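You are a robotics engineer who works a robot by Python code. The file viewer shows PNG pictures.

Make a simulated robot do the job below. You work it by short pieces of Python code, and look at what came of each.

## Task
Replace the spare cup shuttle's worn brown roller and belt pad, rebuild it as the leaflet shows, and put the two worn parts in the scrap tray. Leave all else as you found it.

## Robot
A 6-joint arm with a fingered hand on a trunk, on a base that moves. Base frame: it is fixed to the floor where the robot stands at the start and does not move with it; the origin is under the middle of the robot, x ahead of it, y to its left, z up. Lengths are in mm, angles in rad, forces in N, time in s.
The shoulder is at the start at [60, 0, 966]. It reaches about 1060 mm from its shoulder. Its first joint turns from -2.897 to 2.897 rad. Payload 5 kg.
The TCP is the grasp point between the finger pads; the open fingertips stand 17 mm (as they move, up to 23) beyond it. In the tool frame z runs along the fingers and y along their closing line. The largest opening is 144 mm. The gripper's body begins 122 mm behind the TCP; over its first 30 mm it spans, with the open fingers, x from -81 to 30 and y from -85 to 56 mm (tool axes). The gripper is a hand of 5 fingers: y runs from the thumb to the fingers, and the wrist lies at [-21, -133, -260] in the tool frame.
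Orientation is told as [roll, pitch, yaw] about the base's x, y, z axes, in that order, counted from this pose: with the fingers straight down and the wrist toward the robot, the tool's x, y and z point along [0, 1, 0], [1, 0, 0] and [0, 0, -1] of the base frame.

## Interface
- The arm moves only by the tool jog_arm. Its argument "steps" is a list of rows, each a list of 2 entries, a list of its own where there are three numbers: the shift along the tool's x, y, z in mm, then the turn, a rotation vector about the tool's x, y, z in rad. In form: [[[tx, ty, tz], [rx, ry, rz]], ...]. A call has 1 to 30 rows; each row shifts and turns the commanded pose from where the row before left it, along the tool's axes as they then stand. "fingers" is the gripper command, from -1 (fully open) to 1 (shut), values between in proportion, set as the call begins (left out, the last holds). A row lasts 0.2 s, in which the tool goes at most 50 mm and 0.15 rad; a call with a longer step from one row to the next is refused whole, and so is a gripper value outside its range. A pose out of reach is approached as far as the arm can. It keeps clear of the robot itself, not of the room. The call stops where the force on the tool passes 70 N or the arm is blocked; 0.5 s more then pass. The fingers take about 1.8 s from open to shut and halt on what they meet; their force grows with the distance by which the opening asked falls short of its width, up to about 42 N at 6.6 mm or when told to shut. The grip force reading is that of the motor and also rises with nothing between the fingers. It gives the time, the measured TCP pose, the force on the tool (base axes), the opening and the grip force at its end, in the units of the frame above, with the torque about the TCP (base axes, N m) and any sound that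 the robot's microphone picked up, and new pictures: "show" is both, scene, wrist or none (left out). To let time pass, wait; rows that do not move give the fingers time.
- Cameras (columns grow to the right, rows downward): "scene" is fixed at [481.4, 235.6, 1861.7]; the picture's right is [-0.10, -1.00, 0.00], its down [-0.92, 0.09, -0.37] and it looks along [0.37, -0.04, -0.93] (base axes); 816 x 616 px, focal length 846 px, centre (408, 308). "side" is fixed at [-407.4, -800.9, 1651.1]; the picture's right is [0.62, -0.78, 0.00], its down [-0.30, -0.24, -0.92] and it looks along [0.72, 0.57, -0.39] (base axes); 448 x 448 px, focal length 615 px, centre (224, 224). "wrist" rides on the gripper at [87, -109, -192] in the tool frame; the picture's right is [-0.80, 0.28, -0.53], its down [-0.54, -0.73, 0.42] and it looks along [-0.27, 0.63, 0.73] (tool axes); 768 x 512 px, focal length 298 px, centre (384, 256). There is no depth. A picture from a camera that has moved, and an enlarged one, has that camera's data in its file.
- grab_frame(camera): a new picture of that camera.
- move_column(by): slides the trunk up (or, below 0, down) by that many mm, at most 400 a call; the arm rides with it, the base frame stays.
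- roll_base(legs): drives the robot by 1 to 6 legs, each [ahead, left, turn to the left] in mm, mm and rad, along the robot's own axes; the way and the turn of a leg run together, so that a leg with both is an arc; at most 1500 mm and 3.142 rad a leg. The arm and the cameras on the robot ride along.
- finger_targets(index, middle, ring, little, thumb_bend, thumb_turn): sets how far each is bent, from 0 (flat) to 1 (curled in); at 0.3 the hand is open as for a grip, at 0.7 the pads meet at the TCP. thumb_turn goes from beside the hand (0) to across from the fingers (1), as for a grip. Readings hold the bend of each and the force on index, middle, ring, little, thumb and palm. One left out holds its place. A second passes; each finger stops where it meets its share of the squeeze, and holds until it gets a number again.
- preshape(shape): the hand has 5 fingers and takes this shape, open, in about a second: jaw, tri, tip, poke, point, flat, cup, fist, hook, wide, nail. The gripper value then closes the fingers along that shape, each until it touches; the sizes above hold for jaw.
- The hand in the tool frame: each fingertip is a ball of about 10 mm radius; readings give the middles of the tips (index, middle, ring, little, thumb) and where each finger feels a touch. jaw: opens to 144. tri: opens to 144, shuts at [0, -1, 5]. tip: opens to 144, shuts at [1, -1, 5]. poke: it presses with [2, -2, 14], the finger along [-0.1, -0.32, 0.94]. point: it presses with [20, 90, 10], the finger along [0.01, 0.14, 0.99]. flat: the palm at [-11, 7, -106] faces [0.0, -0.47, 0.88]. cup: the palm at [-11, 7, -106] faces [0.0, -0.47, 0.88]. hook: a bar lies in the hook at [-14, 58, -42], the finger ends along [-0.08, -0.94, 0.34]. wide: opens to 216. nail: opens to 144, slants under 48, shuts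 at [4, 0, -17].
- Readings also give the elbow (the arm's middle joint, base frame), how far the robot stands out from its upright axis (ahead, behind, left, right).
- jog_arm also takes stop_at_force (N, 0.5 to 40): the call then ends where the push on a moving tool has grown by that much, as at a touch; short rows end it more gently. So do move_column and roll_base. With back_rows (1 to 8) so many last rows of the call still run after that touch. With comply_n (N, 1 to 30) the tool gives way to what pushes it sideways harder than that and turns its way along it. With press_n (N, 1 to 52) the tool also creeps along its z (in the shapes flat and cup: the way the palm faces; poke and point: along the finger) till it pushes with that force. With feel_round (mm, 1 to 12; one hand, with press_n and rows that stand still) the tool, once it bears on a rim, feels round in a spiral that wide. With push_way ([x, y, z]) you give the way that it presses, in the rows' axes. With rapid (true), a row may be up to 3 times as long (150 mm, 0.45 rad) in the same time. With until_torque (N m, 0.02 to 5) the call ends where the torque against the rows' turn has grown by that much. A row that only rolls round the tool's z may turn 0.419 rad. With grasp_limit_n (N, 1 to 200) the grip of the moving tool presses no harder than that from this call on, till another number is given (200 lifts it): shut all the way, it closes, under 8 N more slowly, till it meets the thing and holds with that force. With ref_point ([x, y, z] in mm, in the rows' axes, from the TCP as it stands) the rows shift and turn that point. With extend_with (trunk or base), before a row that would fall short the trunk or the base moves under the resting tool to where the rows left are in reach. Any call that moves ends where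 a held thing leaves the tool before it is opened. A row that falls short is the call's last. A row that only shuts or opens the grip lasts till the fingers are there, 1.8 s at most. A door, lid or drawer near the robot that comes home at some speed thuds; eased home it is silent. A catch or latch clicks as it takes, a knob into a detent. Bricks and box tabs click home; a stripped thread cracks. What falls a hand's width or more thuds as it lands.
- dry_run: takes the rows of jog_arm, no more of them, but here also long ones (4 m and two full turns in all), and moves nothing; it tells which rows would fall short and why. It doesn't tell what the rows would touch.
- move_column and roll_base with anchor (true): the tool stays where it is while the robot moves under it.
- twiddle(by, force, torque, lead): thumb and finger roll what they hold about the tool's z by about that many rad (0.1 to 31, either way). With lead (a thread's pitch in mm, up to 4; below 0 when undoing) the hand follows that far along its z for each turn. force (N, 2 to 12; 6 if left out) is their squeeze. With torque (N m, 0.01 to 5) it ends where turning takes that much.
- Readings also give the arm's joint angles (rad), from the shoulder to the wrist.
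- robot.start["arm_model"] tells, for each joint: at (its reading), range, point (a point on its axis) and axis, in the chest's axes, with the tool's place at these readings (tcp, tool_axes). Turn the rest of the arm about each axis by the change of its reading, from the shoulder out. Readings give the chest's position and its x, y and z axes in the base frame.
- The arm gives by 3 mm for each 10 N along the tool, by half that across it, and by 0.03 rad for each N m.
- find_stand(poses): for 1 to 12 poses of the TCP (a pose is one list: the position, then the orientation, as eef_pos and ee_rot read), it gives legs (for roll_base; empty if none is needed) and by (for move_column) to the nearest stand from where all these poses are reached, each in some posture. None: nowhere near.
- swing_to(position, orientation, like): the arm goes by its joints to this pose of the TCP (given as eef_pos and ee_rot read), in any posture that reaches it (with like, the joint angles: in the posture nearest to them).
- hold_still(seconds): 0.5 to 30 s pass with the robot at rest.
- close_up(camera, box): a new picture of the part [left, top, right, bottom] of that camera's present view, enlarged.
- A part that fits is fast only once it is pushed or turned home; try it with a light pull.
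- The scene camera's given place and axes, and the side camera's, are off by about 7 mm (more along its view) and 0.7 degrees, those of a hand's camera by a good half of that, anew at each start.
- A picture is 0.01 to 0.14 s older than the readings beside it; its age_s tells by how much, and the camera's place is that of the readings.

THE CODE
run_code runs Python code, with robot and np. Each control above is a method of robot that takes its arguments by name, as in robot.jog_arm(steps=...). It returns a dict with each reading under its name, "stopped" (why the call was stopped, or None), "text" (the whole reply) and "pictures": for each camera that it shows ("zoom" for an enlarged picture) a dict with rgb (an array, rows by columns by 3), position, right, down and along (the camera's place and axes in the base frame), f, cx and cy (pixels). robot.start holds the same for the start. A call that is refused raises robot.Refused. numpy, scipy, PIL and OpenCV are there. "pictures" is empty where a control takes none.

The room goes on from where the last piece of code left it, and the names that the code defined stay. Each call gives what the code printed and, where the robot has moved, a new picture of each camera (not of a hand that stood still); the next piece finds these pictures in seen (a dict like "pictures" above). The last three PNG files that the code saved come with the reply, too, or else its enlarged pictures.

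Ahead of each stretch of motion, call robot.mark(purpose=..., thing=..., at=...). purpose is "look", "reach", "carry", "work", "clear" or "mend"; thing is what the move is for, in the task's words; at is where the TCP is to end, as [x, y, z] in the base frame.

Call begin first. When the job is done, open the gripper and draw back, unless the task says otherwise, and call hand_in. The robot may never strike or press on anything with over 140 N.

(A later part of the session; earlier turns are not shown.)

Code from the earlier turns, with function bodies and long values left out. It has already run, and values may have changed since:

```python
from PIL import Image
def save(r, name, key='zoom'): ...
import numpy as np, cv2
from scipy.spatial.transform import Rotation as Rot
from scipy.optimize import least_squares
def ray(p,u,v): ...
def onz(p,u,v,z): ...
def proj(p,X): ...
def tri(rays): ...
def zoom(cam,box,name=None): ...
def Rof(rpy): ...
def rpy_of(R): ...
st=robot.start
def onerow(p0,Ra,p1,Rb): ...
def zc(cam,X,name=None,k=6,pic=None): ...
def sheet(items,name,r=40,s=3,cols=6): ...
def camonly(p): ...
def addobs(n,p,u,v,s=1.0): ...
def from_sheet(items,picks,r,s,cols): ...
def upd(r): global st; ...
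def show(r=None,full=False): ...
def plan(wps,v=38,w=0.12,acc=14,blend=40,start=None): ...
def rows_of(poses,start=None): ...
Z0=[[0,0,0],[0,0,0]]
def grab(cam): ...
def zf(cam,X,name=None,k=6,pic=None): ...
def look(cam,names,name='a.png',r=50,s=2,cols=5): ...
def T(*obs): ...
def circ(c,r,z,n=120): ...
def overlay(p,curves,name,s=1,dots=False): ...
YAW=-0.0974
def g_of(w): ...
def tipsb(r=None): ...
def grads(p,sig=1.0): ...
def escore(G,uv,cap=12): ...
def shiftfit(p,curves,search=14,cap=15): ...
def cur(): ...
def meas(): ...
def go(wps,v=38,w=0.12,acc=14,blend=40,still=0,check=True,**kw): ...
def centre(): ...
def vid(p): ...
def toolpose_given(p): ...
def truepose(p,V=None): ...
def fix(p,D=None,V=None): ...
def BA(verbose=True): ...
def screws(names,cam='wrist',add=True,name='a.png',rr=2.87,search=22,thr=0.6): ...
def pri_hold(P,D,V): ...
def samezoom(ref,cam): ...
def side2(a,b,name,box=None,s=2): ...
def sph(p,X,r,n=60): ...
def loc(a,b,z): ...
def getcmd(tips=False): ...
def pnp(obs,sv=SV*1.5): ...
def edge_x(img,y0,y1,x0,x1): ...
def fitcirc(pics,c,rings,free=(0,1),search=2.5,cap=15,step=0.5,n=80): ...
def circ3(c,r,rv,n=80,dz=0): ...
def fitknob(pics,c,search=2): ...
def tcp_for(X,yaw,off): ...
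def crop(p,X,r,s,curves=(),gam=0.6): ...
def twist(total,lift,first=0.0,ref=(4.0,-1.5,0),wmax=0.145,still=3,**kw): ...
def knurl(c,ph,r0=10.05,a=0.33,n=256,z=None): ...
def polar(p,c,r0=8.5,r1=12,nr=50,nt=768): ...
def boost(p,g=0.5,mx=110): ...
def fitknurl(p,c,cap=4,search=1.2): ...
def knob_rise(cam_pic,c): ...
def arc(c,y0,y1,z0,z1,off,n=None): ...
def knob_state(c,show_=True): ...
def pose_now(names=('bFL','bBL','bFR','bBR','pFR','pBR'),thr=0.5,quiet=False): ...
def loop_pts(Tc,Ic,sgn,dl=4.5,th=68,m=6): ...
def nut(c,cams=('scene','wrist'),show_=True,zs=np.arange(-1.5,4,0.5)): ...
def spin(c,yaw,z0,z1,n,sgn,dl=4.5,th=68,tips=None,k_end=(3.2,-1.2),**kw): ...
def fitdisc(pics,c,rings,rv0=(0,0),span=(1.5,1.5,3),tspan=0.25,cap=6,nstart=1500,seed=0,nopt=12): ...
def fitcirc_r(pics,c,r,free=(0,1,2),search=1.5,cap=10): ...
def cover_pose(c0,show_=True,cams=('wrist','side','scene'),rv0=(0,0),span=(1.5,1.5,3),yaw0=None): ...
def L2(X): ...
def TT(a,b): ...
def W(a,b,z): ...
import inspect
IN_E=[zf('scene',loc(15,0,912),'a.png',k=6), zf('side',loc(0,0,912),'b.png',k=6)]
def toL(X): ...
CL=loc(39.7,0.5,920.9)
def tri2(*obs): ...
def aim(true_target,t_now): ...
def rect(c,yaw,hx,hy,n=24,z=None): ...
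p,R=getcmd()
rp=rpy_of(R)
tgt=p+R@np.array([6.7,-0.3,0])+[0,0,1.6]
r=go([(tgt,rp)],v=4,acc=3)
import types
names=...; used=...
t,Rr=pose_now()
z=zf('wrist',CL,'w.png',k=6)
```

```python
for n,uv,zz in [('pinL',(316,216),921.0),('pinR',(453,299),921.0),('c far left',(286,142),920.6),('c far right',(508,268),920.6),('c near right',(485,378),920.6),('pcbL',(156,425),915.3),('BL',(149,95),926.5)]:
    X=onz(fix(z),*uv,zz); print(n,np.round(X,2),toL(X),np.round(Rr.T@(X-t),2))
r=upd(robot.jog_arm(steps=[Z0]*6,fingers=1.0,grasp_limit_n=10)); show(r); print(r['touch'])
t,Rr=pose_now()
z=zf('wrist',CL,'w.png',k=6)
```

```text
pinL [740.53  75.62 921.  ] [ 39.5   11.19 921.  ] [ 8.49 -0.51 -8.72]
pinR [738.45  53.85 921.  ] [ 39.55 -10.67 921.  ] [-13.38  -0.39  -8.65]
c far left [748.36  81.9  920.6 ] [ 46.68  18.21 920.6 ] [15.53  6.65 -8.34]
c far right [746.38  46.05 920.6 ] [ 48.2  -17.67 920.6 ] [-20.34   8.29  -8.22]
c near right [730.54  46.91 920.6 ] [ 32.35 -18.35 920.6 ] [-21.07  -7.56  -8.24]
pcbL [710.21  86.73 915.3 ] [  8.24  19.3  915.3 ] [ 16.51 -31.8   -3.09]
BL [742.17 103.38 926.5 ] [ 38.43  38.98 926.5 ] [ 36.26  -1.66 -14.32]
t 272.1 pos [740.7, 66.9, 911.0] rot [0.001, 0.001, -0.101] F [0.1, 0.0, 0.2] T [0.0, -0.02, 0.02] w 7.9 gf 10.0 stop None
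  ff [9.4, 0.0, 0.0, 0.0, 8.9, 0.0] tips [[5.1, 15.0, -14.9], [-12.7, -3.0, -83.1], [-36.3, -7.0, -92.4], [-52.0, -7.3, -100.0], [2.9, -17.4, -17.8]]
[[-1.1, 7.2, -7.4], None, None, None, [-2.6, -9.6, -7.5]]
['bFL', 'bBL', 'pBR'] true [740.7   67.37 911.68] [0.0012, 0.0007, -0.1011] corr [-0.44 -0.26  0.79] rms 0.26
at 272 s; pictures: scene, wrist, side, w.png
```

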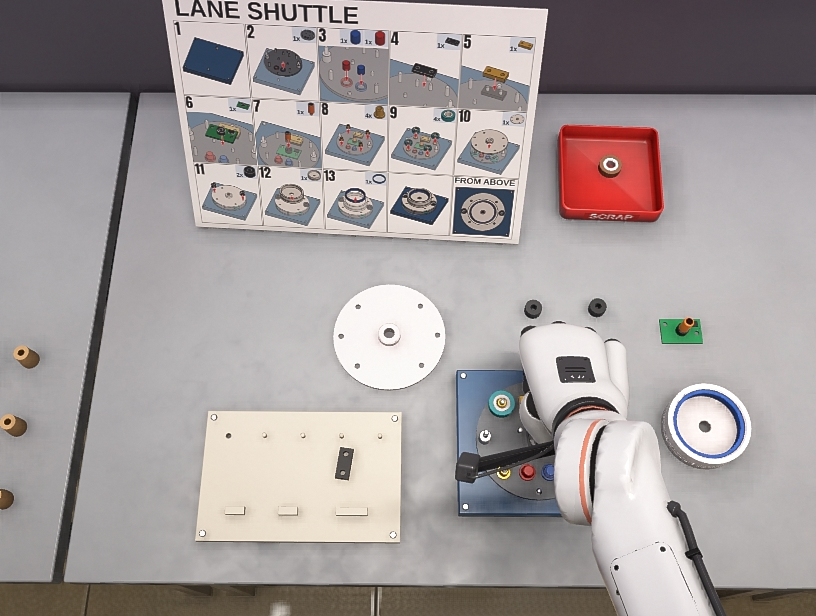

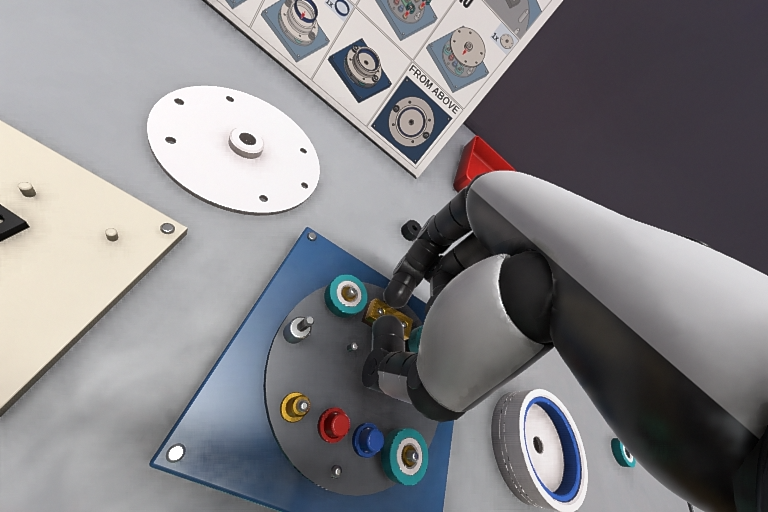

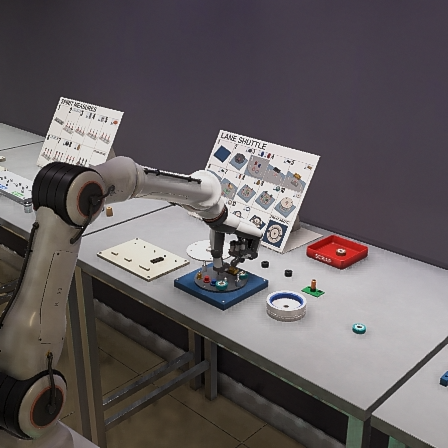

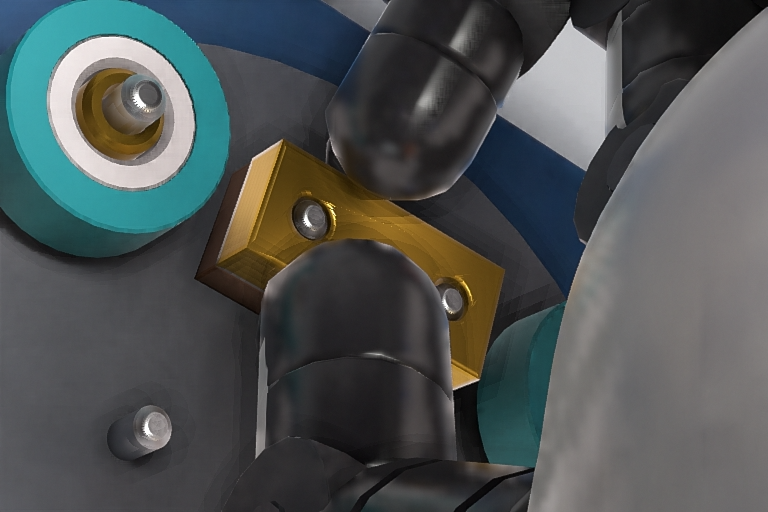

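```python
CL_GRIP=dict(true=(t,Rr),cmd=getcmd(),pic=z)
robot.mark(purpose='carry',thing='brass clamp',at=[850,105,880])
p,R=getcmd(); rp=rpy_of(R)
r=go([(p+[0,0,14],rp)],v=2.5,acc=2,stop_at_force=2.5); print(r['touch'])
t,Rr=pose_now()
z=zf('wrist',CL+[0,0,t[2]-911.7],'w.png',k=6)
b=zf('side',loc(20,0,912),'b.png',k=6)
```

```text
t 274.1 pos [741.0, 65.8, 924.9] rot [0.001, 0.002, -0.101] F [-0.3, 0.5, 0.2] T [0.0, -0.02, 0.02] w 0.1 gf 7.9 stop stopped in row 7: the held thing left the tool; the commanded pose is now the measured one
  ff [0.1, 0.0, 0.1, 0.1, 0.0, 0.0] tips [[5.0, 9.1, -15.3], [-13.5, -5.0, -67.2], [-36.2, -10.0, -78.7], [-51.5, -10.6, -87.8], [2.7, -10.0, -17.0]]
Traceback (most recent call last):
  File "code100", line 4, in <module>
    r=go([(p+[0,0,14],rp)],v=2.5,acc=2,stop_at_force=2.5); print(r['touch'])
                                                                 ~^^^^^^^^^
KeyError: 'touch'
at 274 s; pictures: scene, wrist, side
```

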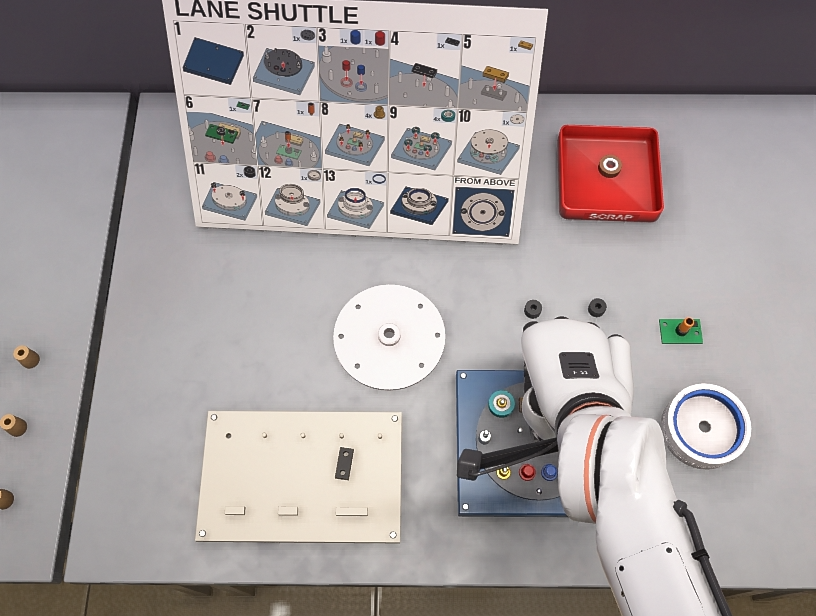

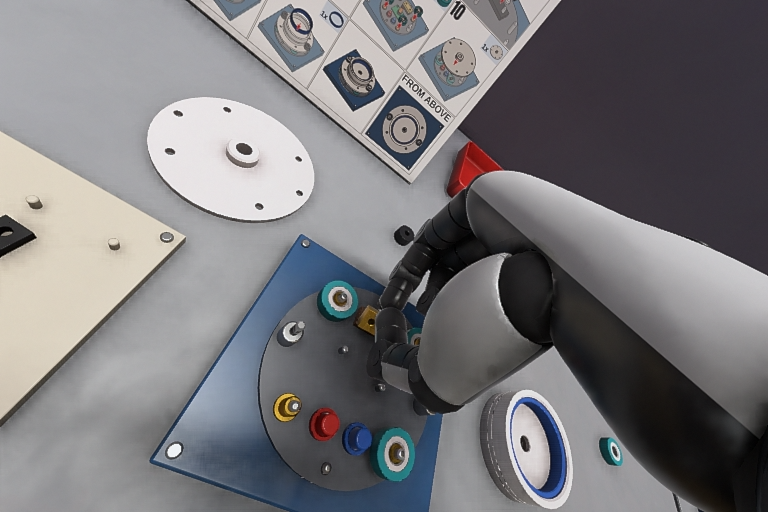

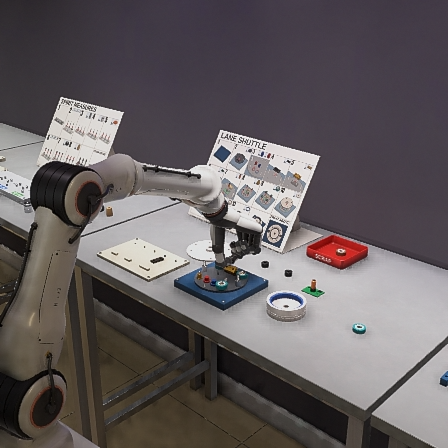

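```python
print(st['text'][:1500])
t,Rr=pose_now()
z=zf('wrist',CL,'w.png',k=6)
b=zf('side',loc(30,0,915),'b.png',k=6)
Image.fromarray(np.hstack([crop(b,CL,70,5),crop(IN_E[1],CL,70,5)])).save('c.png')
```

```text
time_s: 274.1
eef_pos: [741.0, 65.8, 924.9]
ee_rot: [0.001, 0.002, -0.101]
force: [-0.3, 0.5, 0.2]
ft_torque: [0.0, -0.02, 0.02]
gripper_width: 0.1
grip_force: 7.9
shape: nail
bend: [0.75, 0.93, 0.95, 0.96, 0.57, 1.0]
finger forces: [0.1, 0.0, 0.1, 0.1, 0.0, 0.0]
fingertips: [[5.0, 9.1, -15.3], [-13.5, -5.0, -67.2], [-36.2, -10.0, -78.7], [-51.5, -10.6, -87.8], [2.7, -10.0, -17.0]]
joint angles: [-0.105, 0.319, 0.0, 1.6, -0.394, 0.693, 0.168]
elbow: [207.6, 14.3, 1288.3]
joints allow a turn about the tool's z of: [1.745, -1.92]
trunk travel left (down, up): [-375.0, 215.0]
robot x, y, heading: [-0.5, 1.4, 0.001]
stands out: [812.0, 319.0, 319.0, 319.0]
chest position: [1.4, 0.6, 966.3]
chest axes: [[1.0, 0.0, -0.0013], [0.0, 1.0, -0.0006], [0.0013, 0.0006, 1.0]]
stopped in row 7: the held thing left the tool; the commanded pose is now the measured one
['bFL', 'bBL', 'pBR'] true [740.27  66.62 925.53] [0.0009, 0.002, -0.1011] corr [-0.04 -0.7   0.46] rms 0.14
at 274 s; pictures: w.png, b.png, c.png
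```

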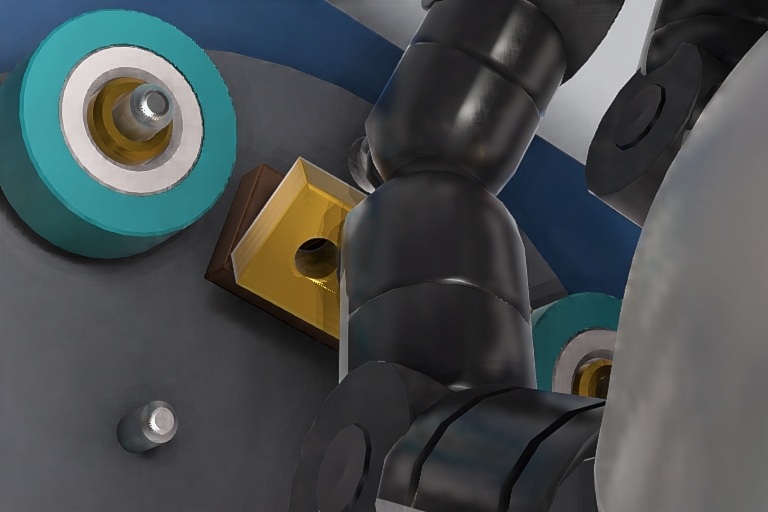

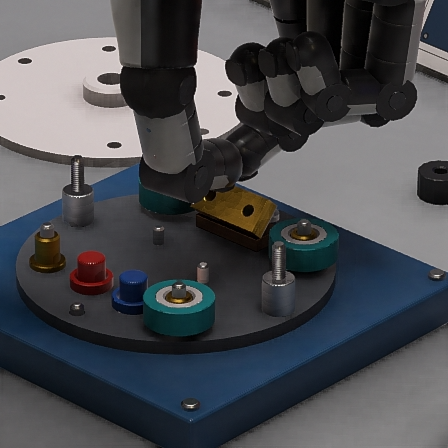

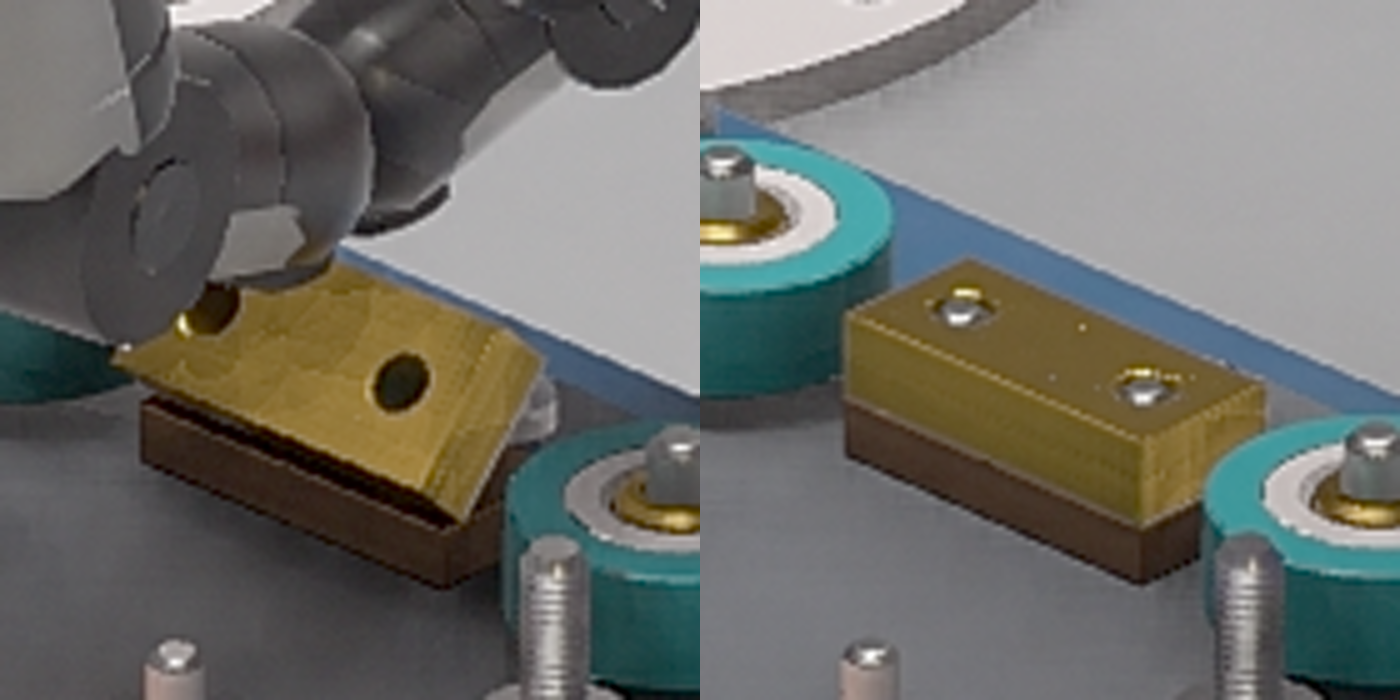

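```python
def uncrop(p,X,r,s,xy):
    uv=proj(fix(p),X); u,v=int(round(uv[0])),int(round(uv[1]))
    return np.array(xy,float)/s+[u-r,v-r]
HX,HY,HZ=7.9,18.0,4.3
def barpts(x,hz=None):
    hz=hz or HZ
    Rm=Rot.from_euler('z',YAW).as_matrix()@Rot.from_euler('zxy',x[3:6][[2,0,1]]).as_matrix()
    c=loc(x[0],x[1],x[2])
    return lambda a,b,cc: c+Rm@np.array([a,b,cc])
def baredges(x,hz=None,n=14):
    hz=hz or HZ; P=barpts(x); s=np.linspace(0,1,n)[:,None]; E=[]
    for a in(-1,1):
        for cc in(-1,1): E.append(P(a*HX,-HY,cc*hz)*(1-s)+P(a*HX,HY,cc*hz)*s)
    for b_ in(-1,1):
        for cc in(-1,1): E.append(P(-HX,b_*HY,cc*hz)*(1-s)+P(HX,b_*HY,cc*hz)*s)
        for a in(-1,1): E.append(P(a*HX,b_*HY,-hz)*(1-s[::2])+P(a*HX,b_*HY,hz)*s[::2])
        E.append(np.array([P(2.9*np.cos(q),b_*10.9+2.9*np.sin(q),hz) for q in np.linspace(0,2*np.pi,16)]))
    return E
obs=[(b,uncrop(b,CL,70,5,(112,358)),(-HX,HY,HZ)),(b,uncrop(b,CL,70,5,(462,522)),(-HX,-HY,-HZ)),(b,uncrop(b,CL,70,5,(500,325)),(HX,-HY,HZ)),(b,uncrop(b,CL,70,5,(545,355)),(HX,-HY,-HZ)),
     (b,uncrop(b,CL,70,5,(402,382)),(0,-10.9,HZ)),(b,uncrop(b,CL,70,5,(210,308)),(0,10.9,HZ)),
     (z,(238,288),(-HX,HY,HZ)),(z,(300,157),(HX,HY,-HZ)),(z,(232,257),(-HX,HY,-HZ)),(z,(317,260),(0,10.9,HZ))]
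def res(x):
    P=barpts(x); return np.concatenate([(proj(fix(p_),P(*q))-uv)*(1 if p_['cam']=='side' else 0.35) for p_,uv,q in obs])
s_=least_squares(res,np.array([34,0.5,921,0,-0.8,0.]),loss='soft_l1'); print(s_.x,np.round(s_.fun,1))
XB=s_.x
P=barpts(XB)
for a_ in(-1,1):
    for c_ in(-1,1): print(a_,c_,toL(P(a_*HX,HY,c_*HZ)),toL(P(a_*HX,-HY,c_*HZ)))
overlay(z,baredges(XB),'o.png',dots=True)
Image.fromarray(np.hstack([crop(b,CL,70,5,baredges(XB)),crop(b,CL,70,5)])).save('c.png')
```

```text
[ 35.57  -0.36 921.68   0.01  -0.81   0.02] [-0.6  0.6  0.5 -0.1  0.1 -0.3  0.5  1.2 -1.  -0.5  0.1 -0.5 -0.1 -0.6 -0.4  0.3  0.  -0.5  0.7  0.6]
-1 -1 [ 32.88  17.48 912.77] [ 33.59 -18.51 913.22]
-1 1 [ 26.65  17.43 918.7 ] [ 27.36 -18.56 919.15]
1 -1 [ 43.77  17.84 924.21] [ 44.48 -18.15 924.66]
1 1 [ 37.55  17.79 930.14] [ 38.26 -18.2  930.59]
at 274 s; pictures: o.png, c.png
```

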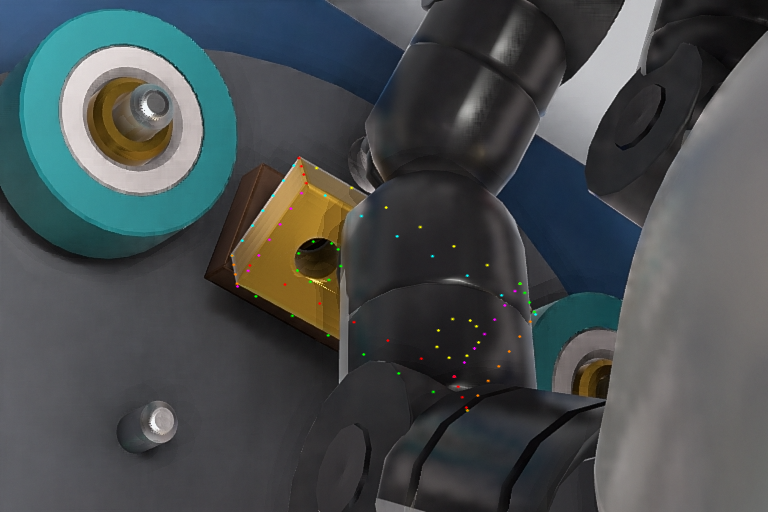

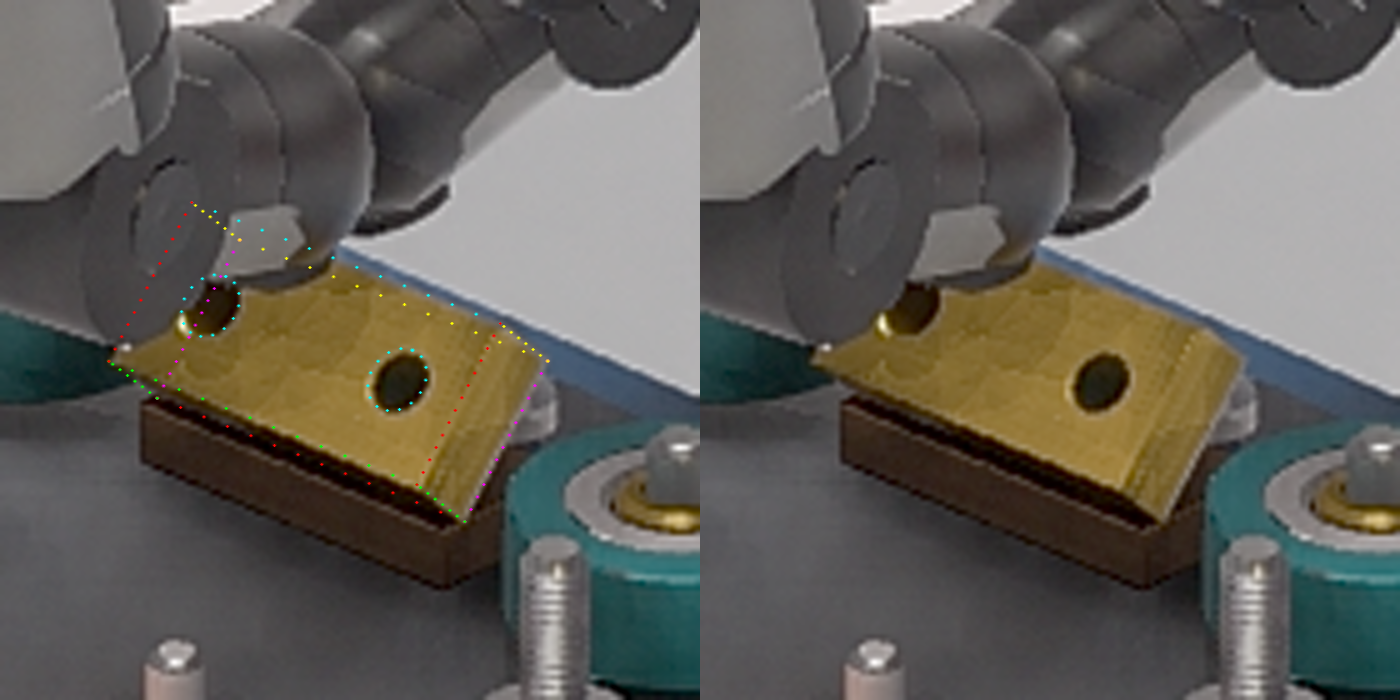

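```python
p,R=getcmd(); rp=rpy_of(R); off=p-t; print('cmd-true',off, toL(t))
def Lc(a,b_,z_): return loc(a,b_,z_)+off
robot.mark(purpose='mend',thing='brass clamp',at=[float(x) for x in loc(53,2.2,920)])
r=upd(robot.jog_arm(steps=[onerow(p,R,p+[0,0,0.8],R)]+[Z0]*3,fingers=g_of(18))); show(r)
r=go([(Lc(44,2.2,922.9),rp),(Lc(46.5,2.2,922.7),rp),(Lc(53,2.2,921.4),rp)],v=1.6,acc=1.6,blend=1,stop_at_force=3.5)
t,Rr=pose_now(); print(toL(t))
z=zf('wrist',CL,'w.png',k=6)
b=zf('side',loc(30,0,915),None,k=6)
Image.fromarray(np.hstack([crop(b,CL,70,5),crop(IN_E[1],CL,70,5)])).save('c.png')
```

```text
cmd-true [ 0.03  0.18 -1.53] [ 40.11   2.21 925.53]
t 275.6 pos [741.0, 65.9, 925.0] rot [0.001, 0.002, -0.101] F [0.0, 0.7, -0.9] T [-0.01, 0.01, 0.02] w 18.0 gf 0.1 stop None
  ff [0.0, 0.1, 0.0, 0.0, 0.0, 0.0] tips [[3.2, 19.8, -15.8], [-11.7, -4.9, -66.7], [-34.9, -8.9, -78.8], [-51.2, -11.6, -88.2], [3.1, -22.0, -17.7]]
t 278.0 pos [752.5, 65.2, 922.0] rot [0.001, 0.002, -0.101] F [0.0, -0.8, 0.3] T [-0.01, 0.05, -0.03] w 18.1 gf 0.0 stop None
  ff [0.0, 0.0, 0.0, 0.0, 0.2, 0.0] tips [[3.2, 19.8, -15.8], [-11.7, -4.9, -66.7], [-34.9, -8.9, -78.8], [-51.2, -11.6, -88.2], [3.1, -22.0, -17.7]]
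['bFL', 'bBL', 'pBR'] true [753.01  65.86 921.62] [0.001, 0.0025, -0.1006] corr [ 0.42 -0.24  0.49] rms 0.38
[ 52.88   2.7  921.62]
at 278 s; pictures: scene, wrist, side, w.png, c.png
```

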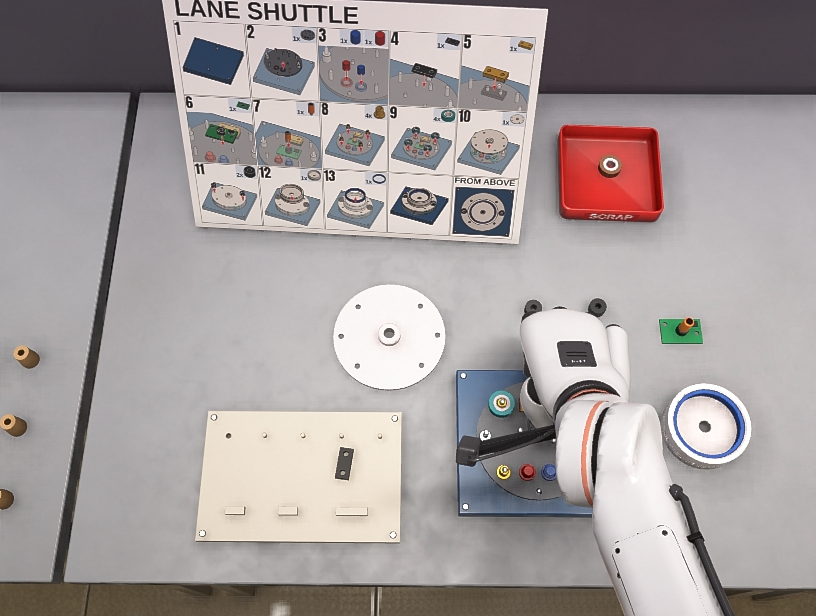

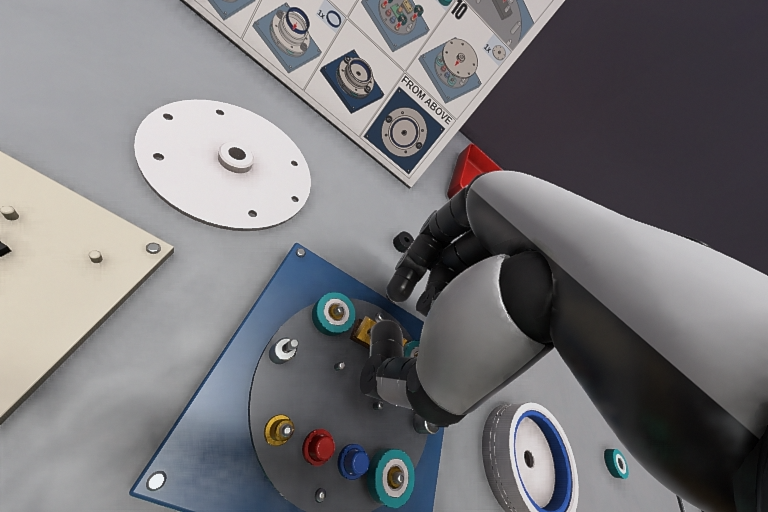

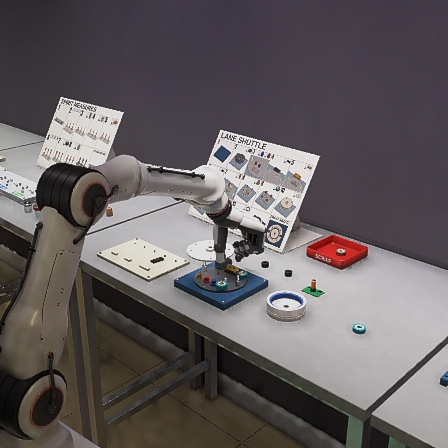

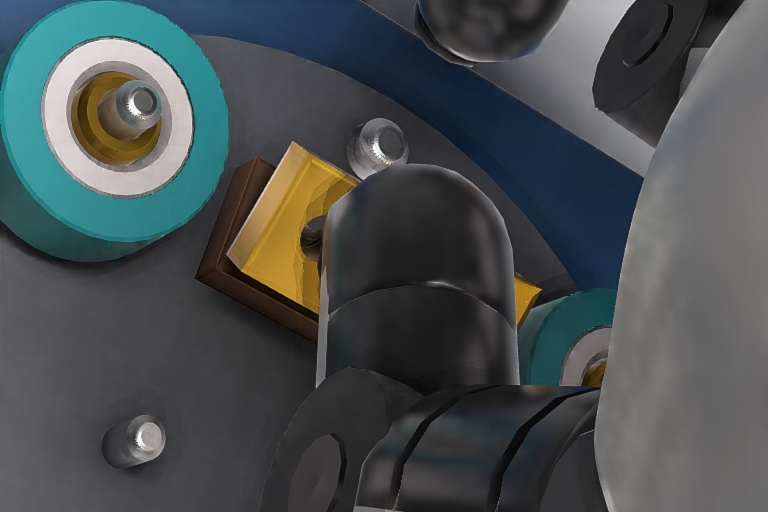

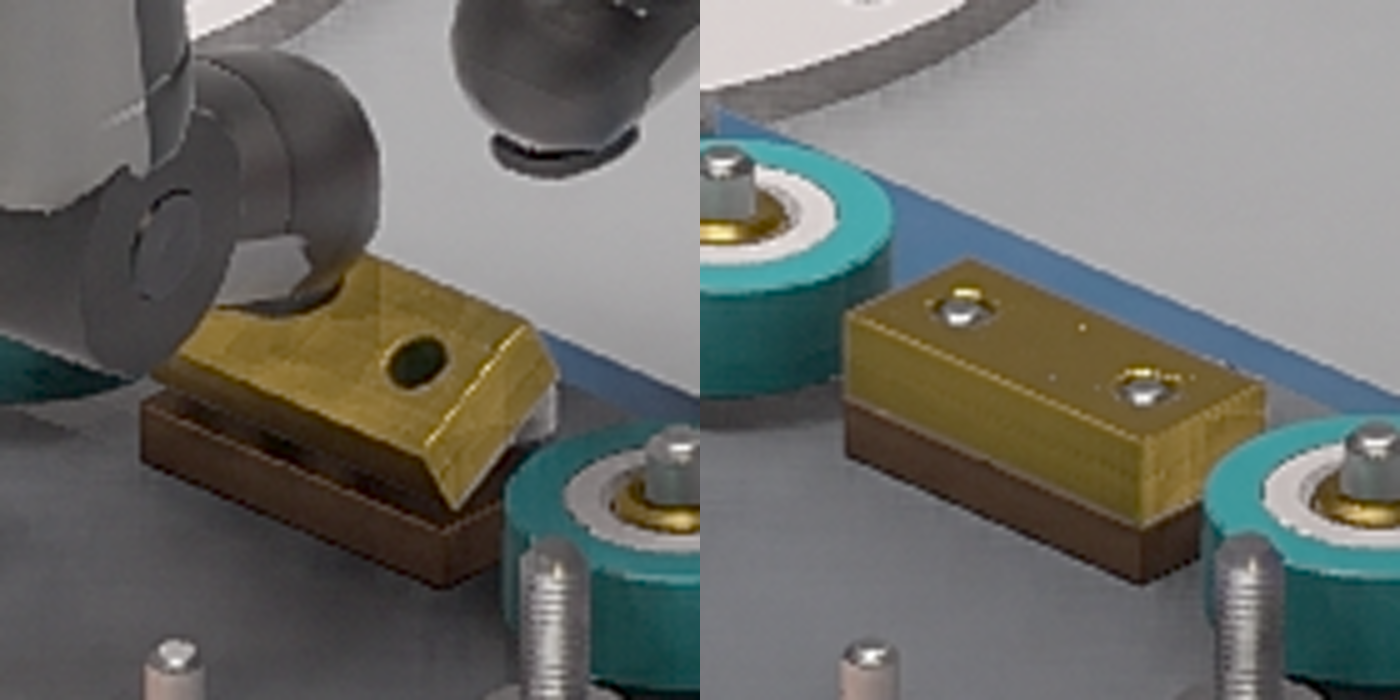

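```python
p,R=getcmd(); off=p-t
r=go([(Lc(56.5,2.7,920.3),rp),(Lc(57.2,2.7,917.5),rp)],v=1.5,acc=1.5,blend=1,stop_at_force=3.0)
t,Rr=pose_now(); print(toL(t))
z=zf('wrist',CL,'w.png',k=6)
b=zf('side',loc(30,0,915),None,k=6)
Image.fromarray(np.hstack([crop(b,CL,70,5),crop(IN_E[1],CL,70,5)])).save('c.png')
```

```text
t 279.3 pos [758.4, 64.8, 917.0] rot [0.001, 0.002, -0.099] F [0.2, 0.1, 0.8] T [-0.01, 0.03, 0.02] w 18.1 gf 0.0 stop None
  ff [0.1, 0.0, 0.1, 0.0, 0.1, 0.1] tips [[3.2, 19.8, -15.8], [-11.7, -4.9, -66.7], [-34.9, -8.9, -78.8], [-51.2, -11.6, -88.2], [3.1, -22.0, -17.7]]
['bFL', 'bBL', 'pBR'] true [757.73  65.22 917.8 ] [0.0003, 0.0046, -0.1003] corr [-0.81 -0.5   1.67] rms 0.82
[ 57.63   2.52 917.8 ]
at 279 s; pictures: scene, wrist, side, w.png, c.png
```

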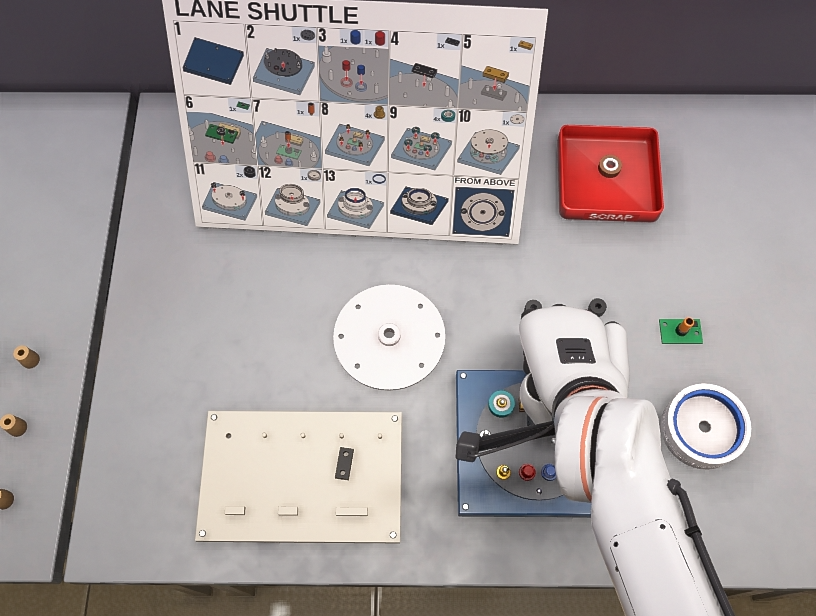

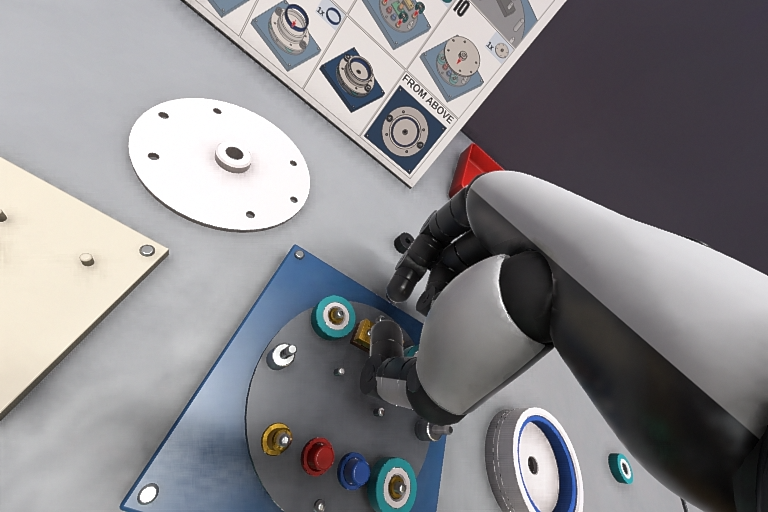

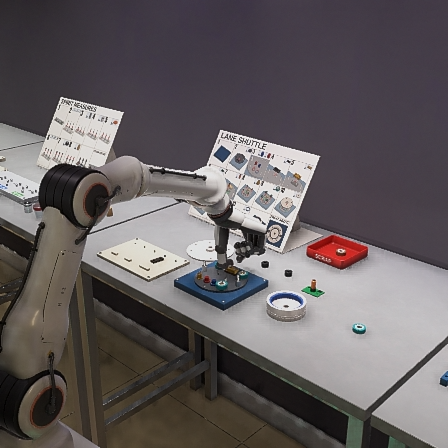

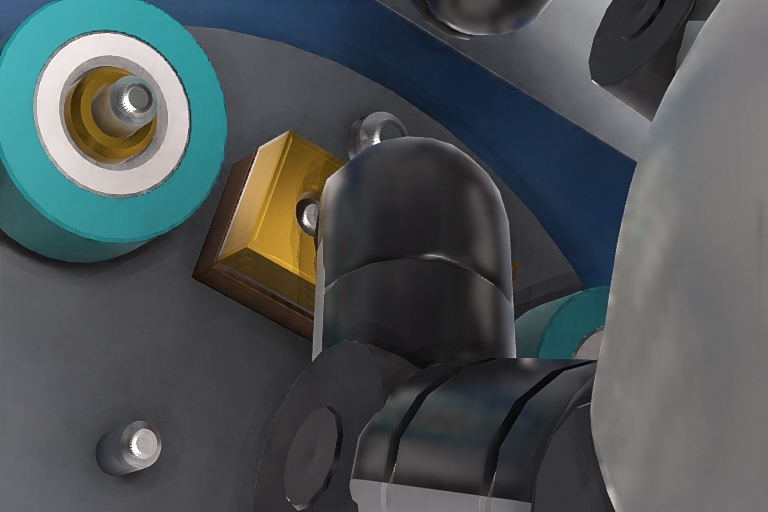

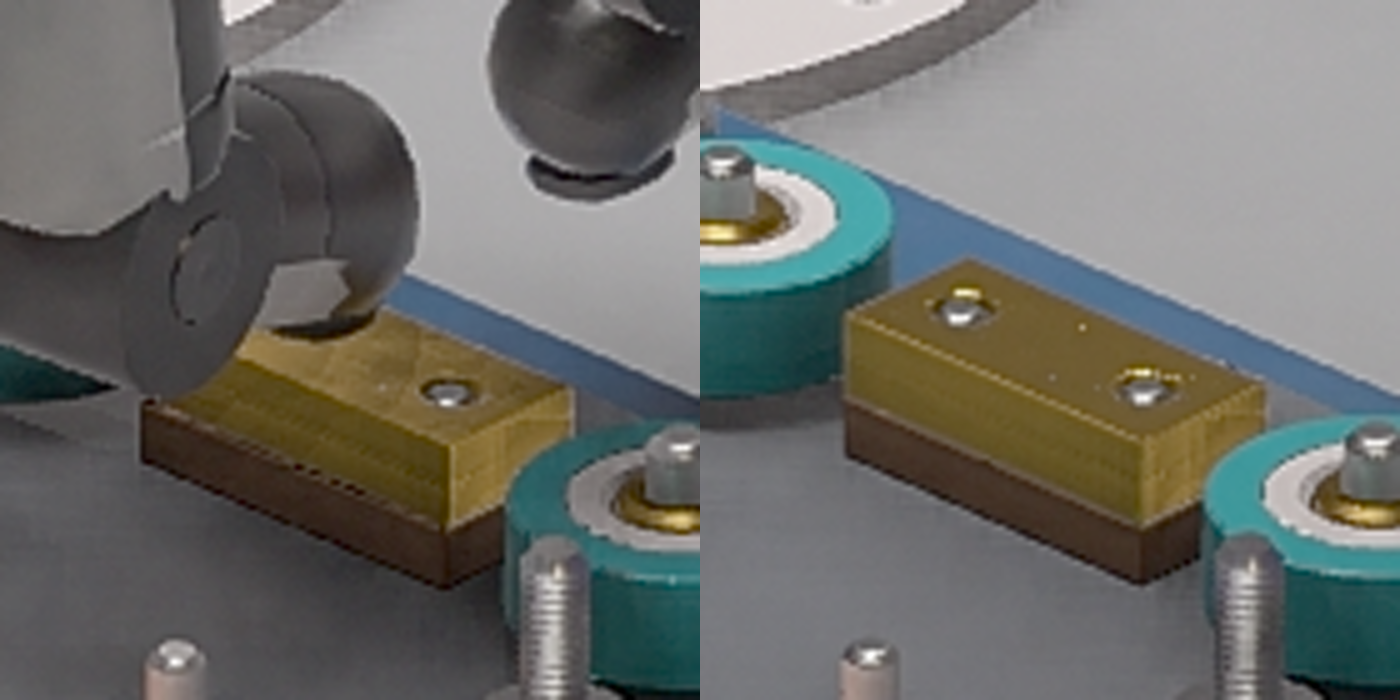

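```python
pc,Rc,tips=getcmd(tips=True); print(np.round(tips,2))
def sph(p_,C,r_,n=48):
    o=np.array(fix(p_)['position']); d=(C-o)/np.linalg.norm(C-o); e1=np.cross(d,[0,0,1.]); e1/=np.linalg.norm(e1); e2=np.cross(d,e1)
    a_=np.linspace(0,2*np.pi,n)[:,None]; return C+r_*(np.cos(a_)*e1+np.sin(a_)*e2)
Ci=t+Rr@tips[0]; Ct=t+Rr@tips[4]
w=zf('wrist',t+Rr@np.array([3,0,-12]),None,k=6)
M=t+Rr@np.array([3,0,-12])
Image.fromarray(np.hstack([crop(b,M,70,6,[sph(b,Ci,9),sph(b,Ct,11),sph(b,Ci,8),sph(b,Ct,10)]),crop(b,M,70,6,gam=0.45)])).save('c.png')
overlay(boost(w,0.6,160),[sph(w,Ci,9),sph(w,Ct,11),sph(w,Ci,8),sph(w,Ct,10)],'o.png',dots=True)
rb=zf('side',[660,290,893],'b.png',k=6)
```

```text
[[  3.81  20.   -15.64]
 [-12.03  -5.16 -66.69]
 [-34.93  -9.88 -78.74]
 [-52.13 -11.16 -87.77]
 [  3.03 -21.13 -16.68]]
at 279 s; pictures: scene, wrist, side, c.png, o.png, b.png
```

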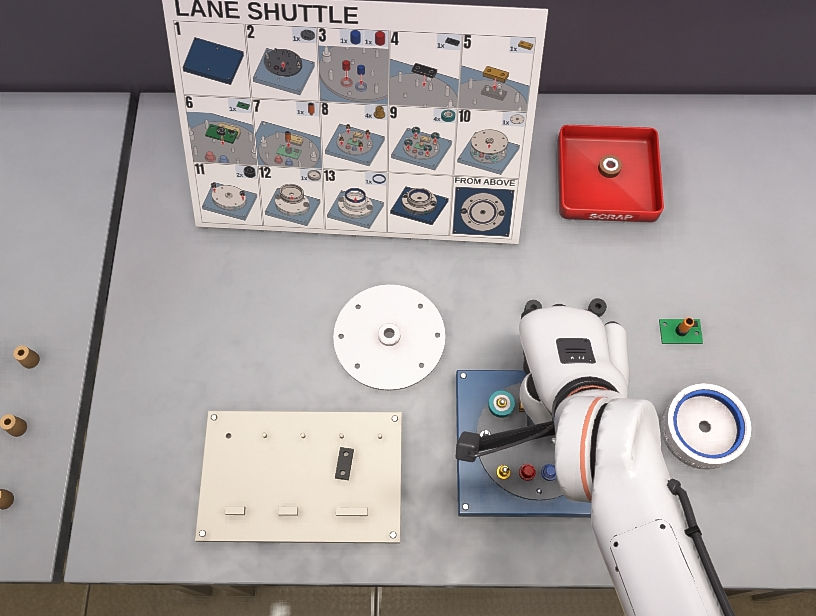

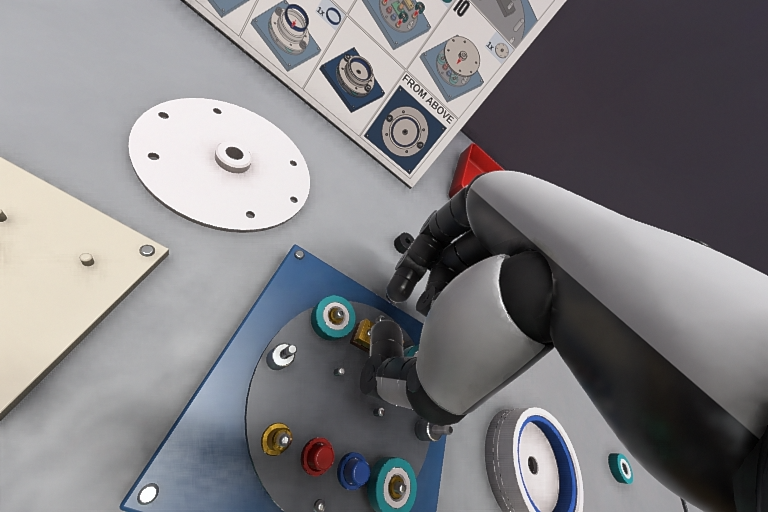

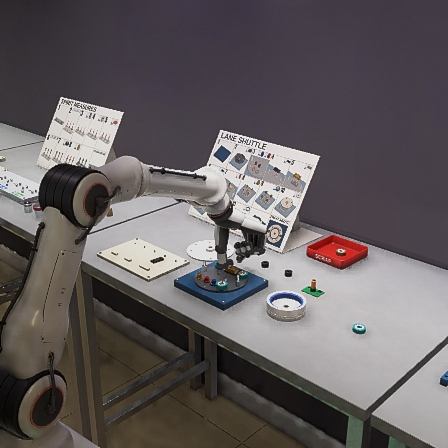

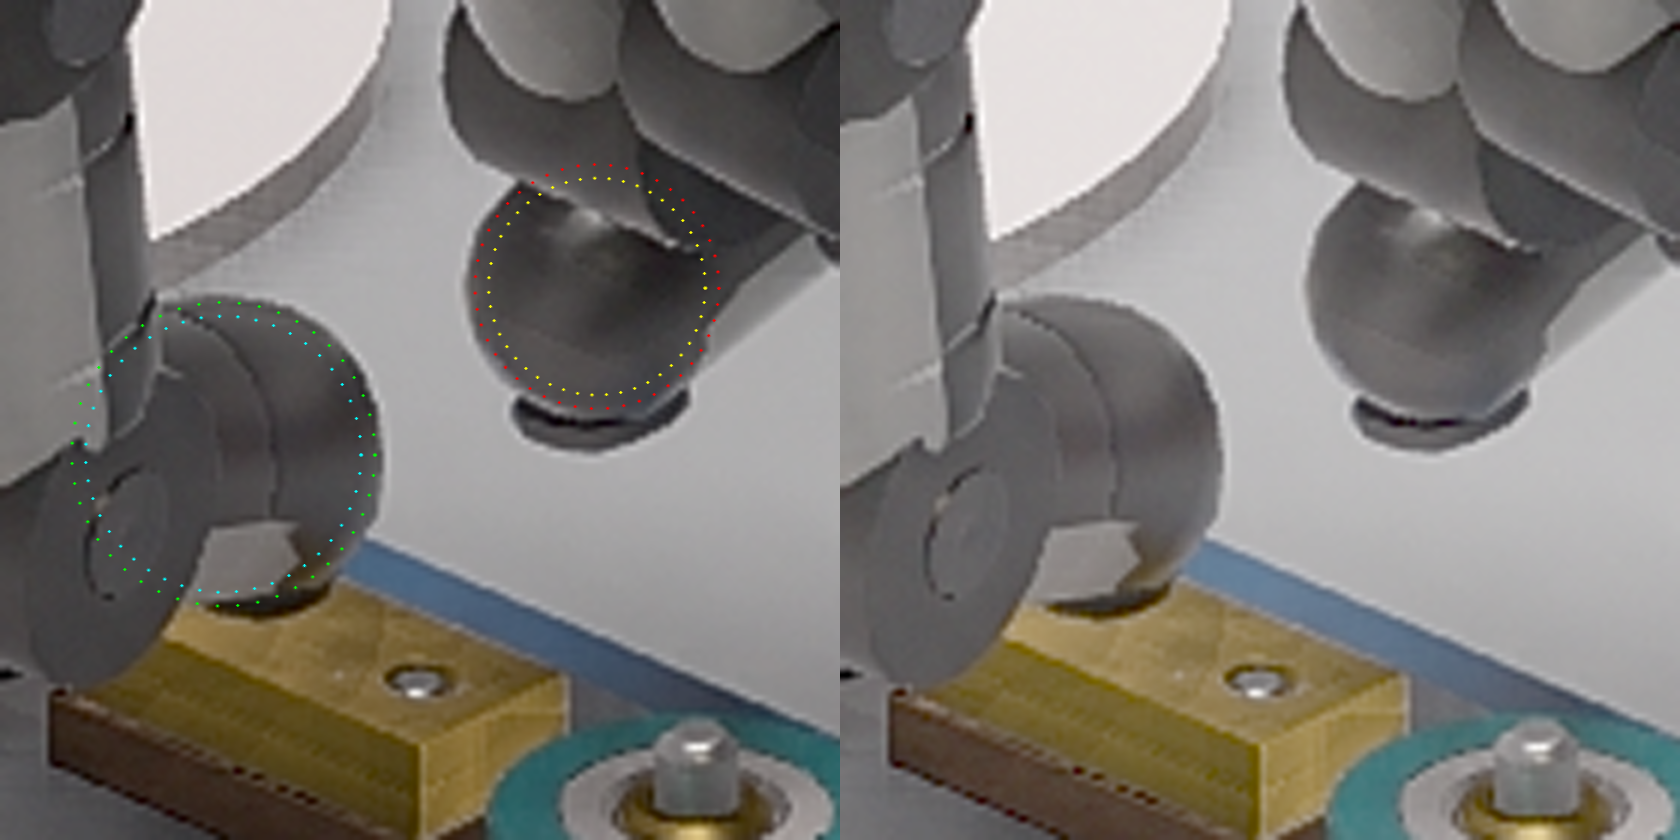

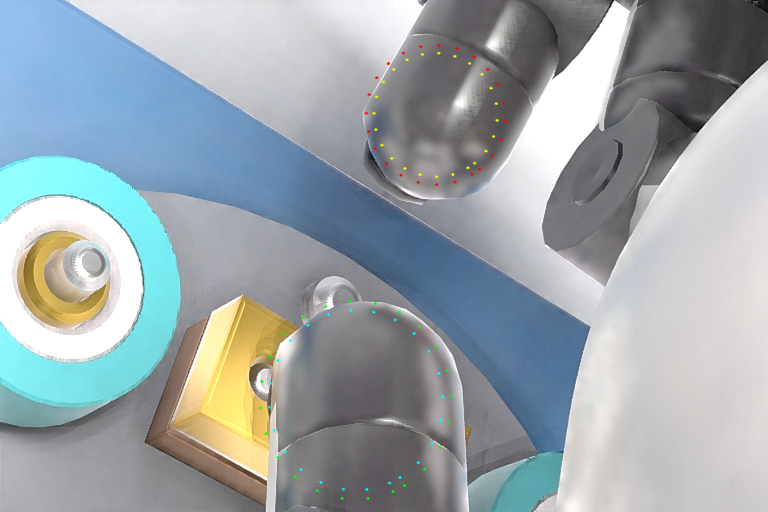

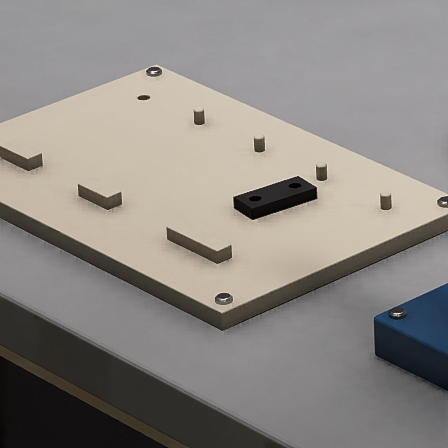

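```python
p,R=getcmd(); off=p-t; print(off)
rp=[0,0,YAW]
robot.mark(purpose='reach',thing='brass clamp',at=[float(x) for x in loc(39.6,-3.1,905)])
off=np.array([0.1,-0.2,-1.0])
r=go([(Lc(54,1.4,919.5),rp),(Lc(39.6,-3.1,919.5),rp),(Lc(39.6,-3.1,913),rp)],v=8,acc=5,blend=2)
t,Rr=pose_now(); print(toL(t))
c=aim(loc(39.6,-3.1,904.9),t)
r=go([(c,rp)],v=2.5,acc=2.5,stop_at_force=2.5)
t,Rr=pose_now(); print(toL(t))
z=zf('wrist',CL,'w.png',k=6)
b=zf('side',loc(30,0,915),None,k=6)
Image.fromarray(crop(b,CL,90,5)).save('c.png')
```

```text
[-0.33 -0.32 -1.8 ]
t 280.7 pos [738.9, 61.1, 913.0] rot [0.001, 0.001, -0.099] F [-0.7, -0.2, 0.5] T [0.01, -0.02, 0.02] w 18.1 gf 0.1 stop None
  ff [0.0, 0.0, 0.1, 0.0, 0.0, 0.0] tips [[3.2, 19.8, -15.8], [-11.7, -4.9, -66.7], [-34.9, -8.9, -78.8], [-51.2, -11.6, -88.2], [3.1, -22.0, -17.7]]
['bFL', 'bBL', 'pBR'] true [739.73  61.98 913.89] [-0.0039, 0.0012, -0.1005] corr [0.59 0.68 1.05] rms 0.52
[ 40.03  -2.46 913.89]
t 281.9 pos [737.9, 60.0, 902.4] rot [0.001, 0.001, -0.101] F [-0.3, 0.6, 1.2] T [-0.02, -0.03, 0.03] w 18.6 gf 0.1 stop None
  ff [1.0, 0.1, 0.1, 0.1, 0.0, 0.0] tips [[4.6, 19.8, -16.5], [-11.7, -4.9, -66.7], [-34.9, -8.9, -78.8], [-51.2, -11.6, -88.2], [3.1, -22.0, -17.7]]
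['bFL', 'bBL', 'pBR'] true [738.63  61.15 904.39] [-0.0024, -0.0018, -0.1005] corr [-0.56 -0.95  1.16] rms 0.67
[ 39.02  -3.4  904.39]
at 282 s; pictures: scene, wrist, side, w.png, c.png
```

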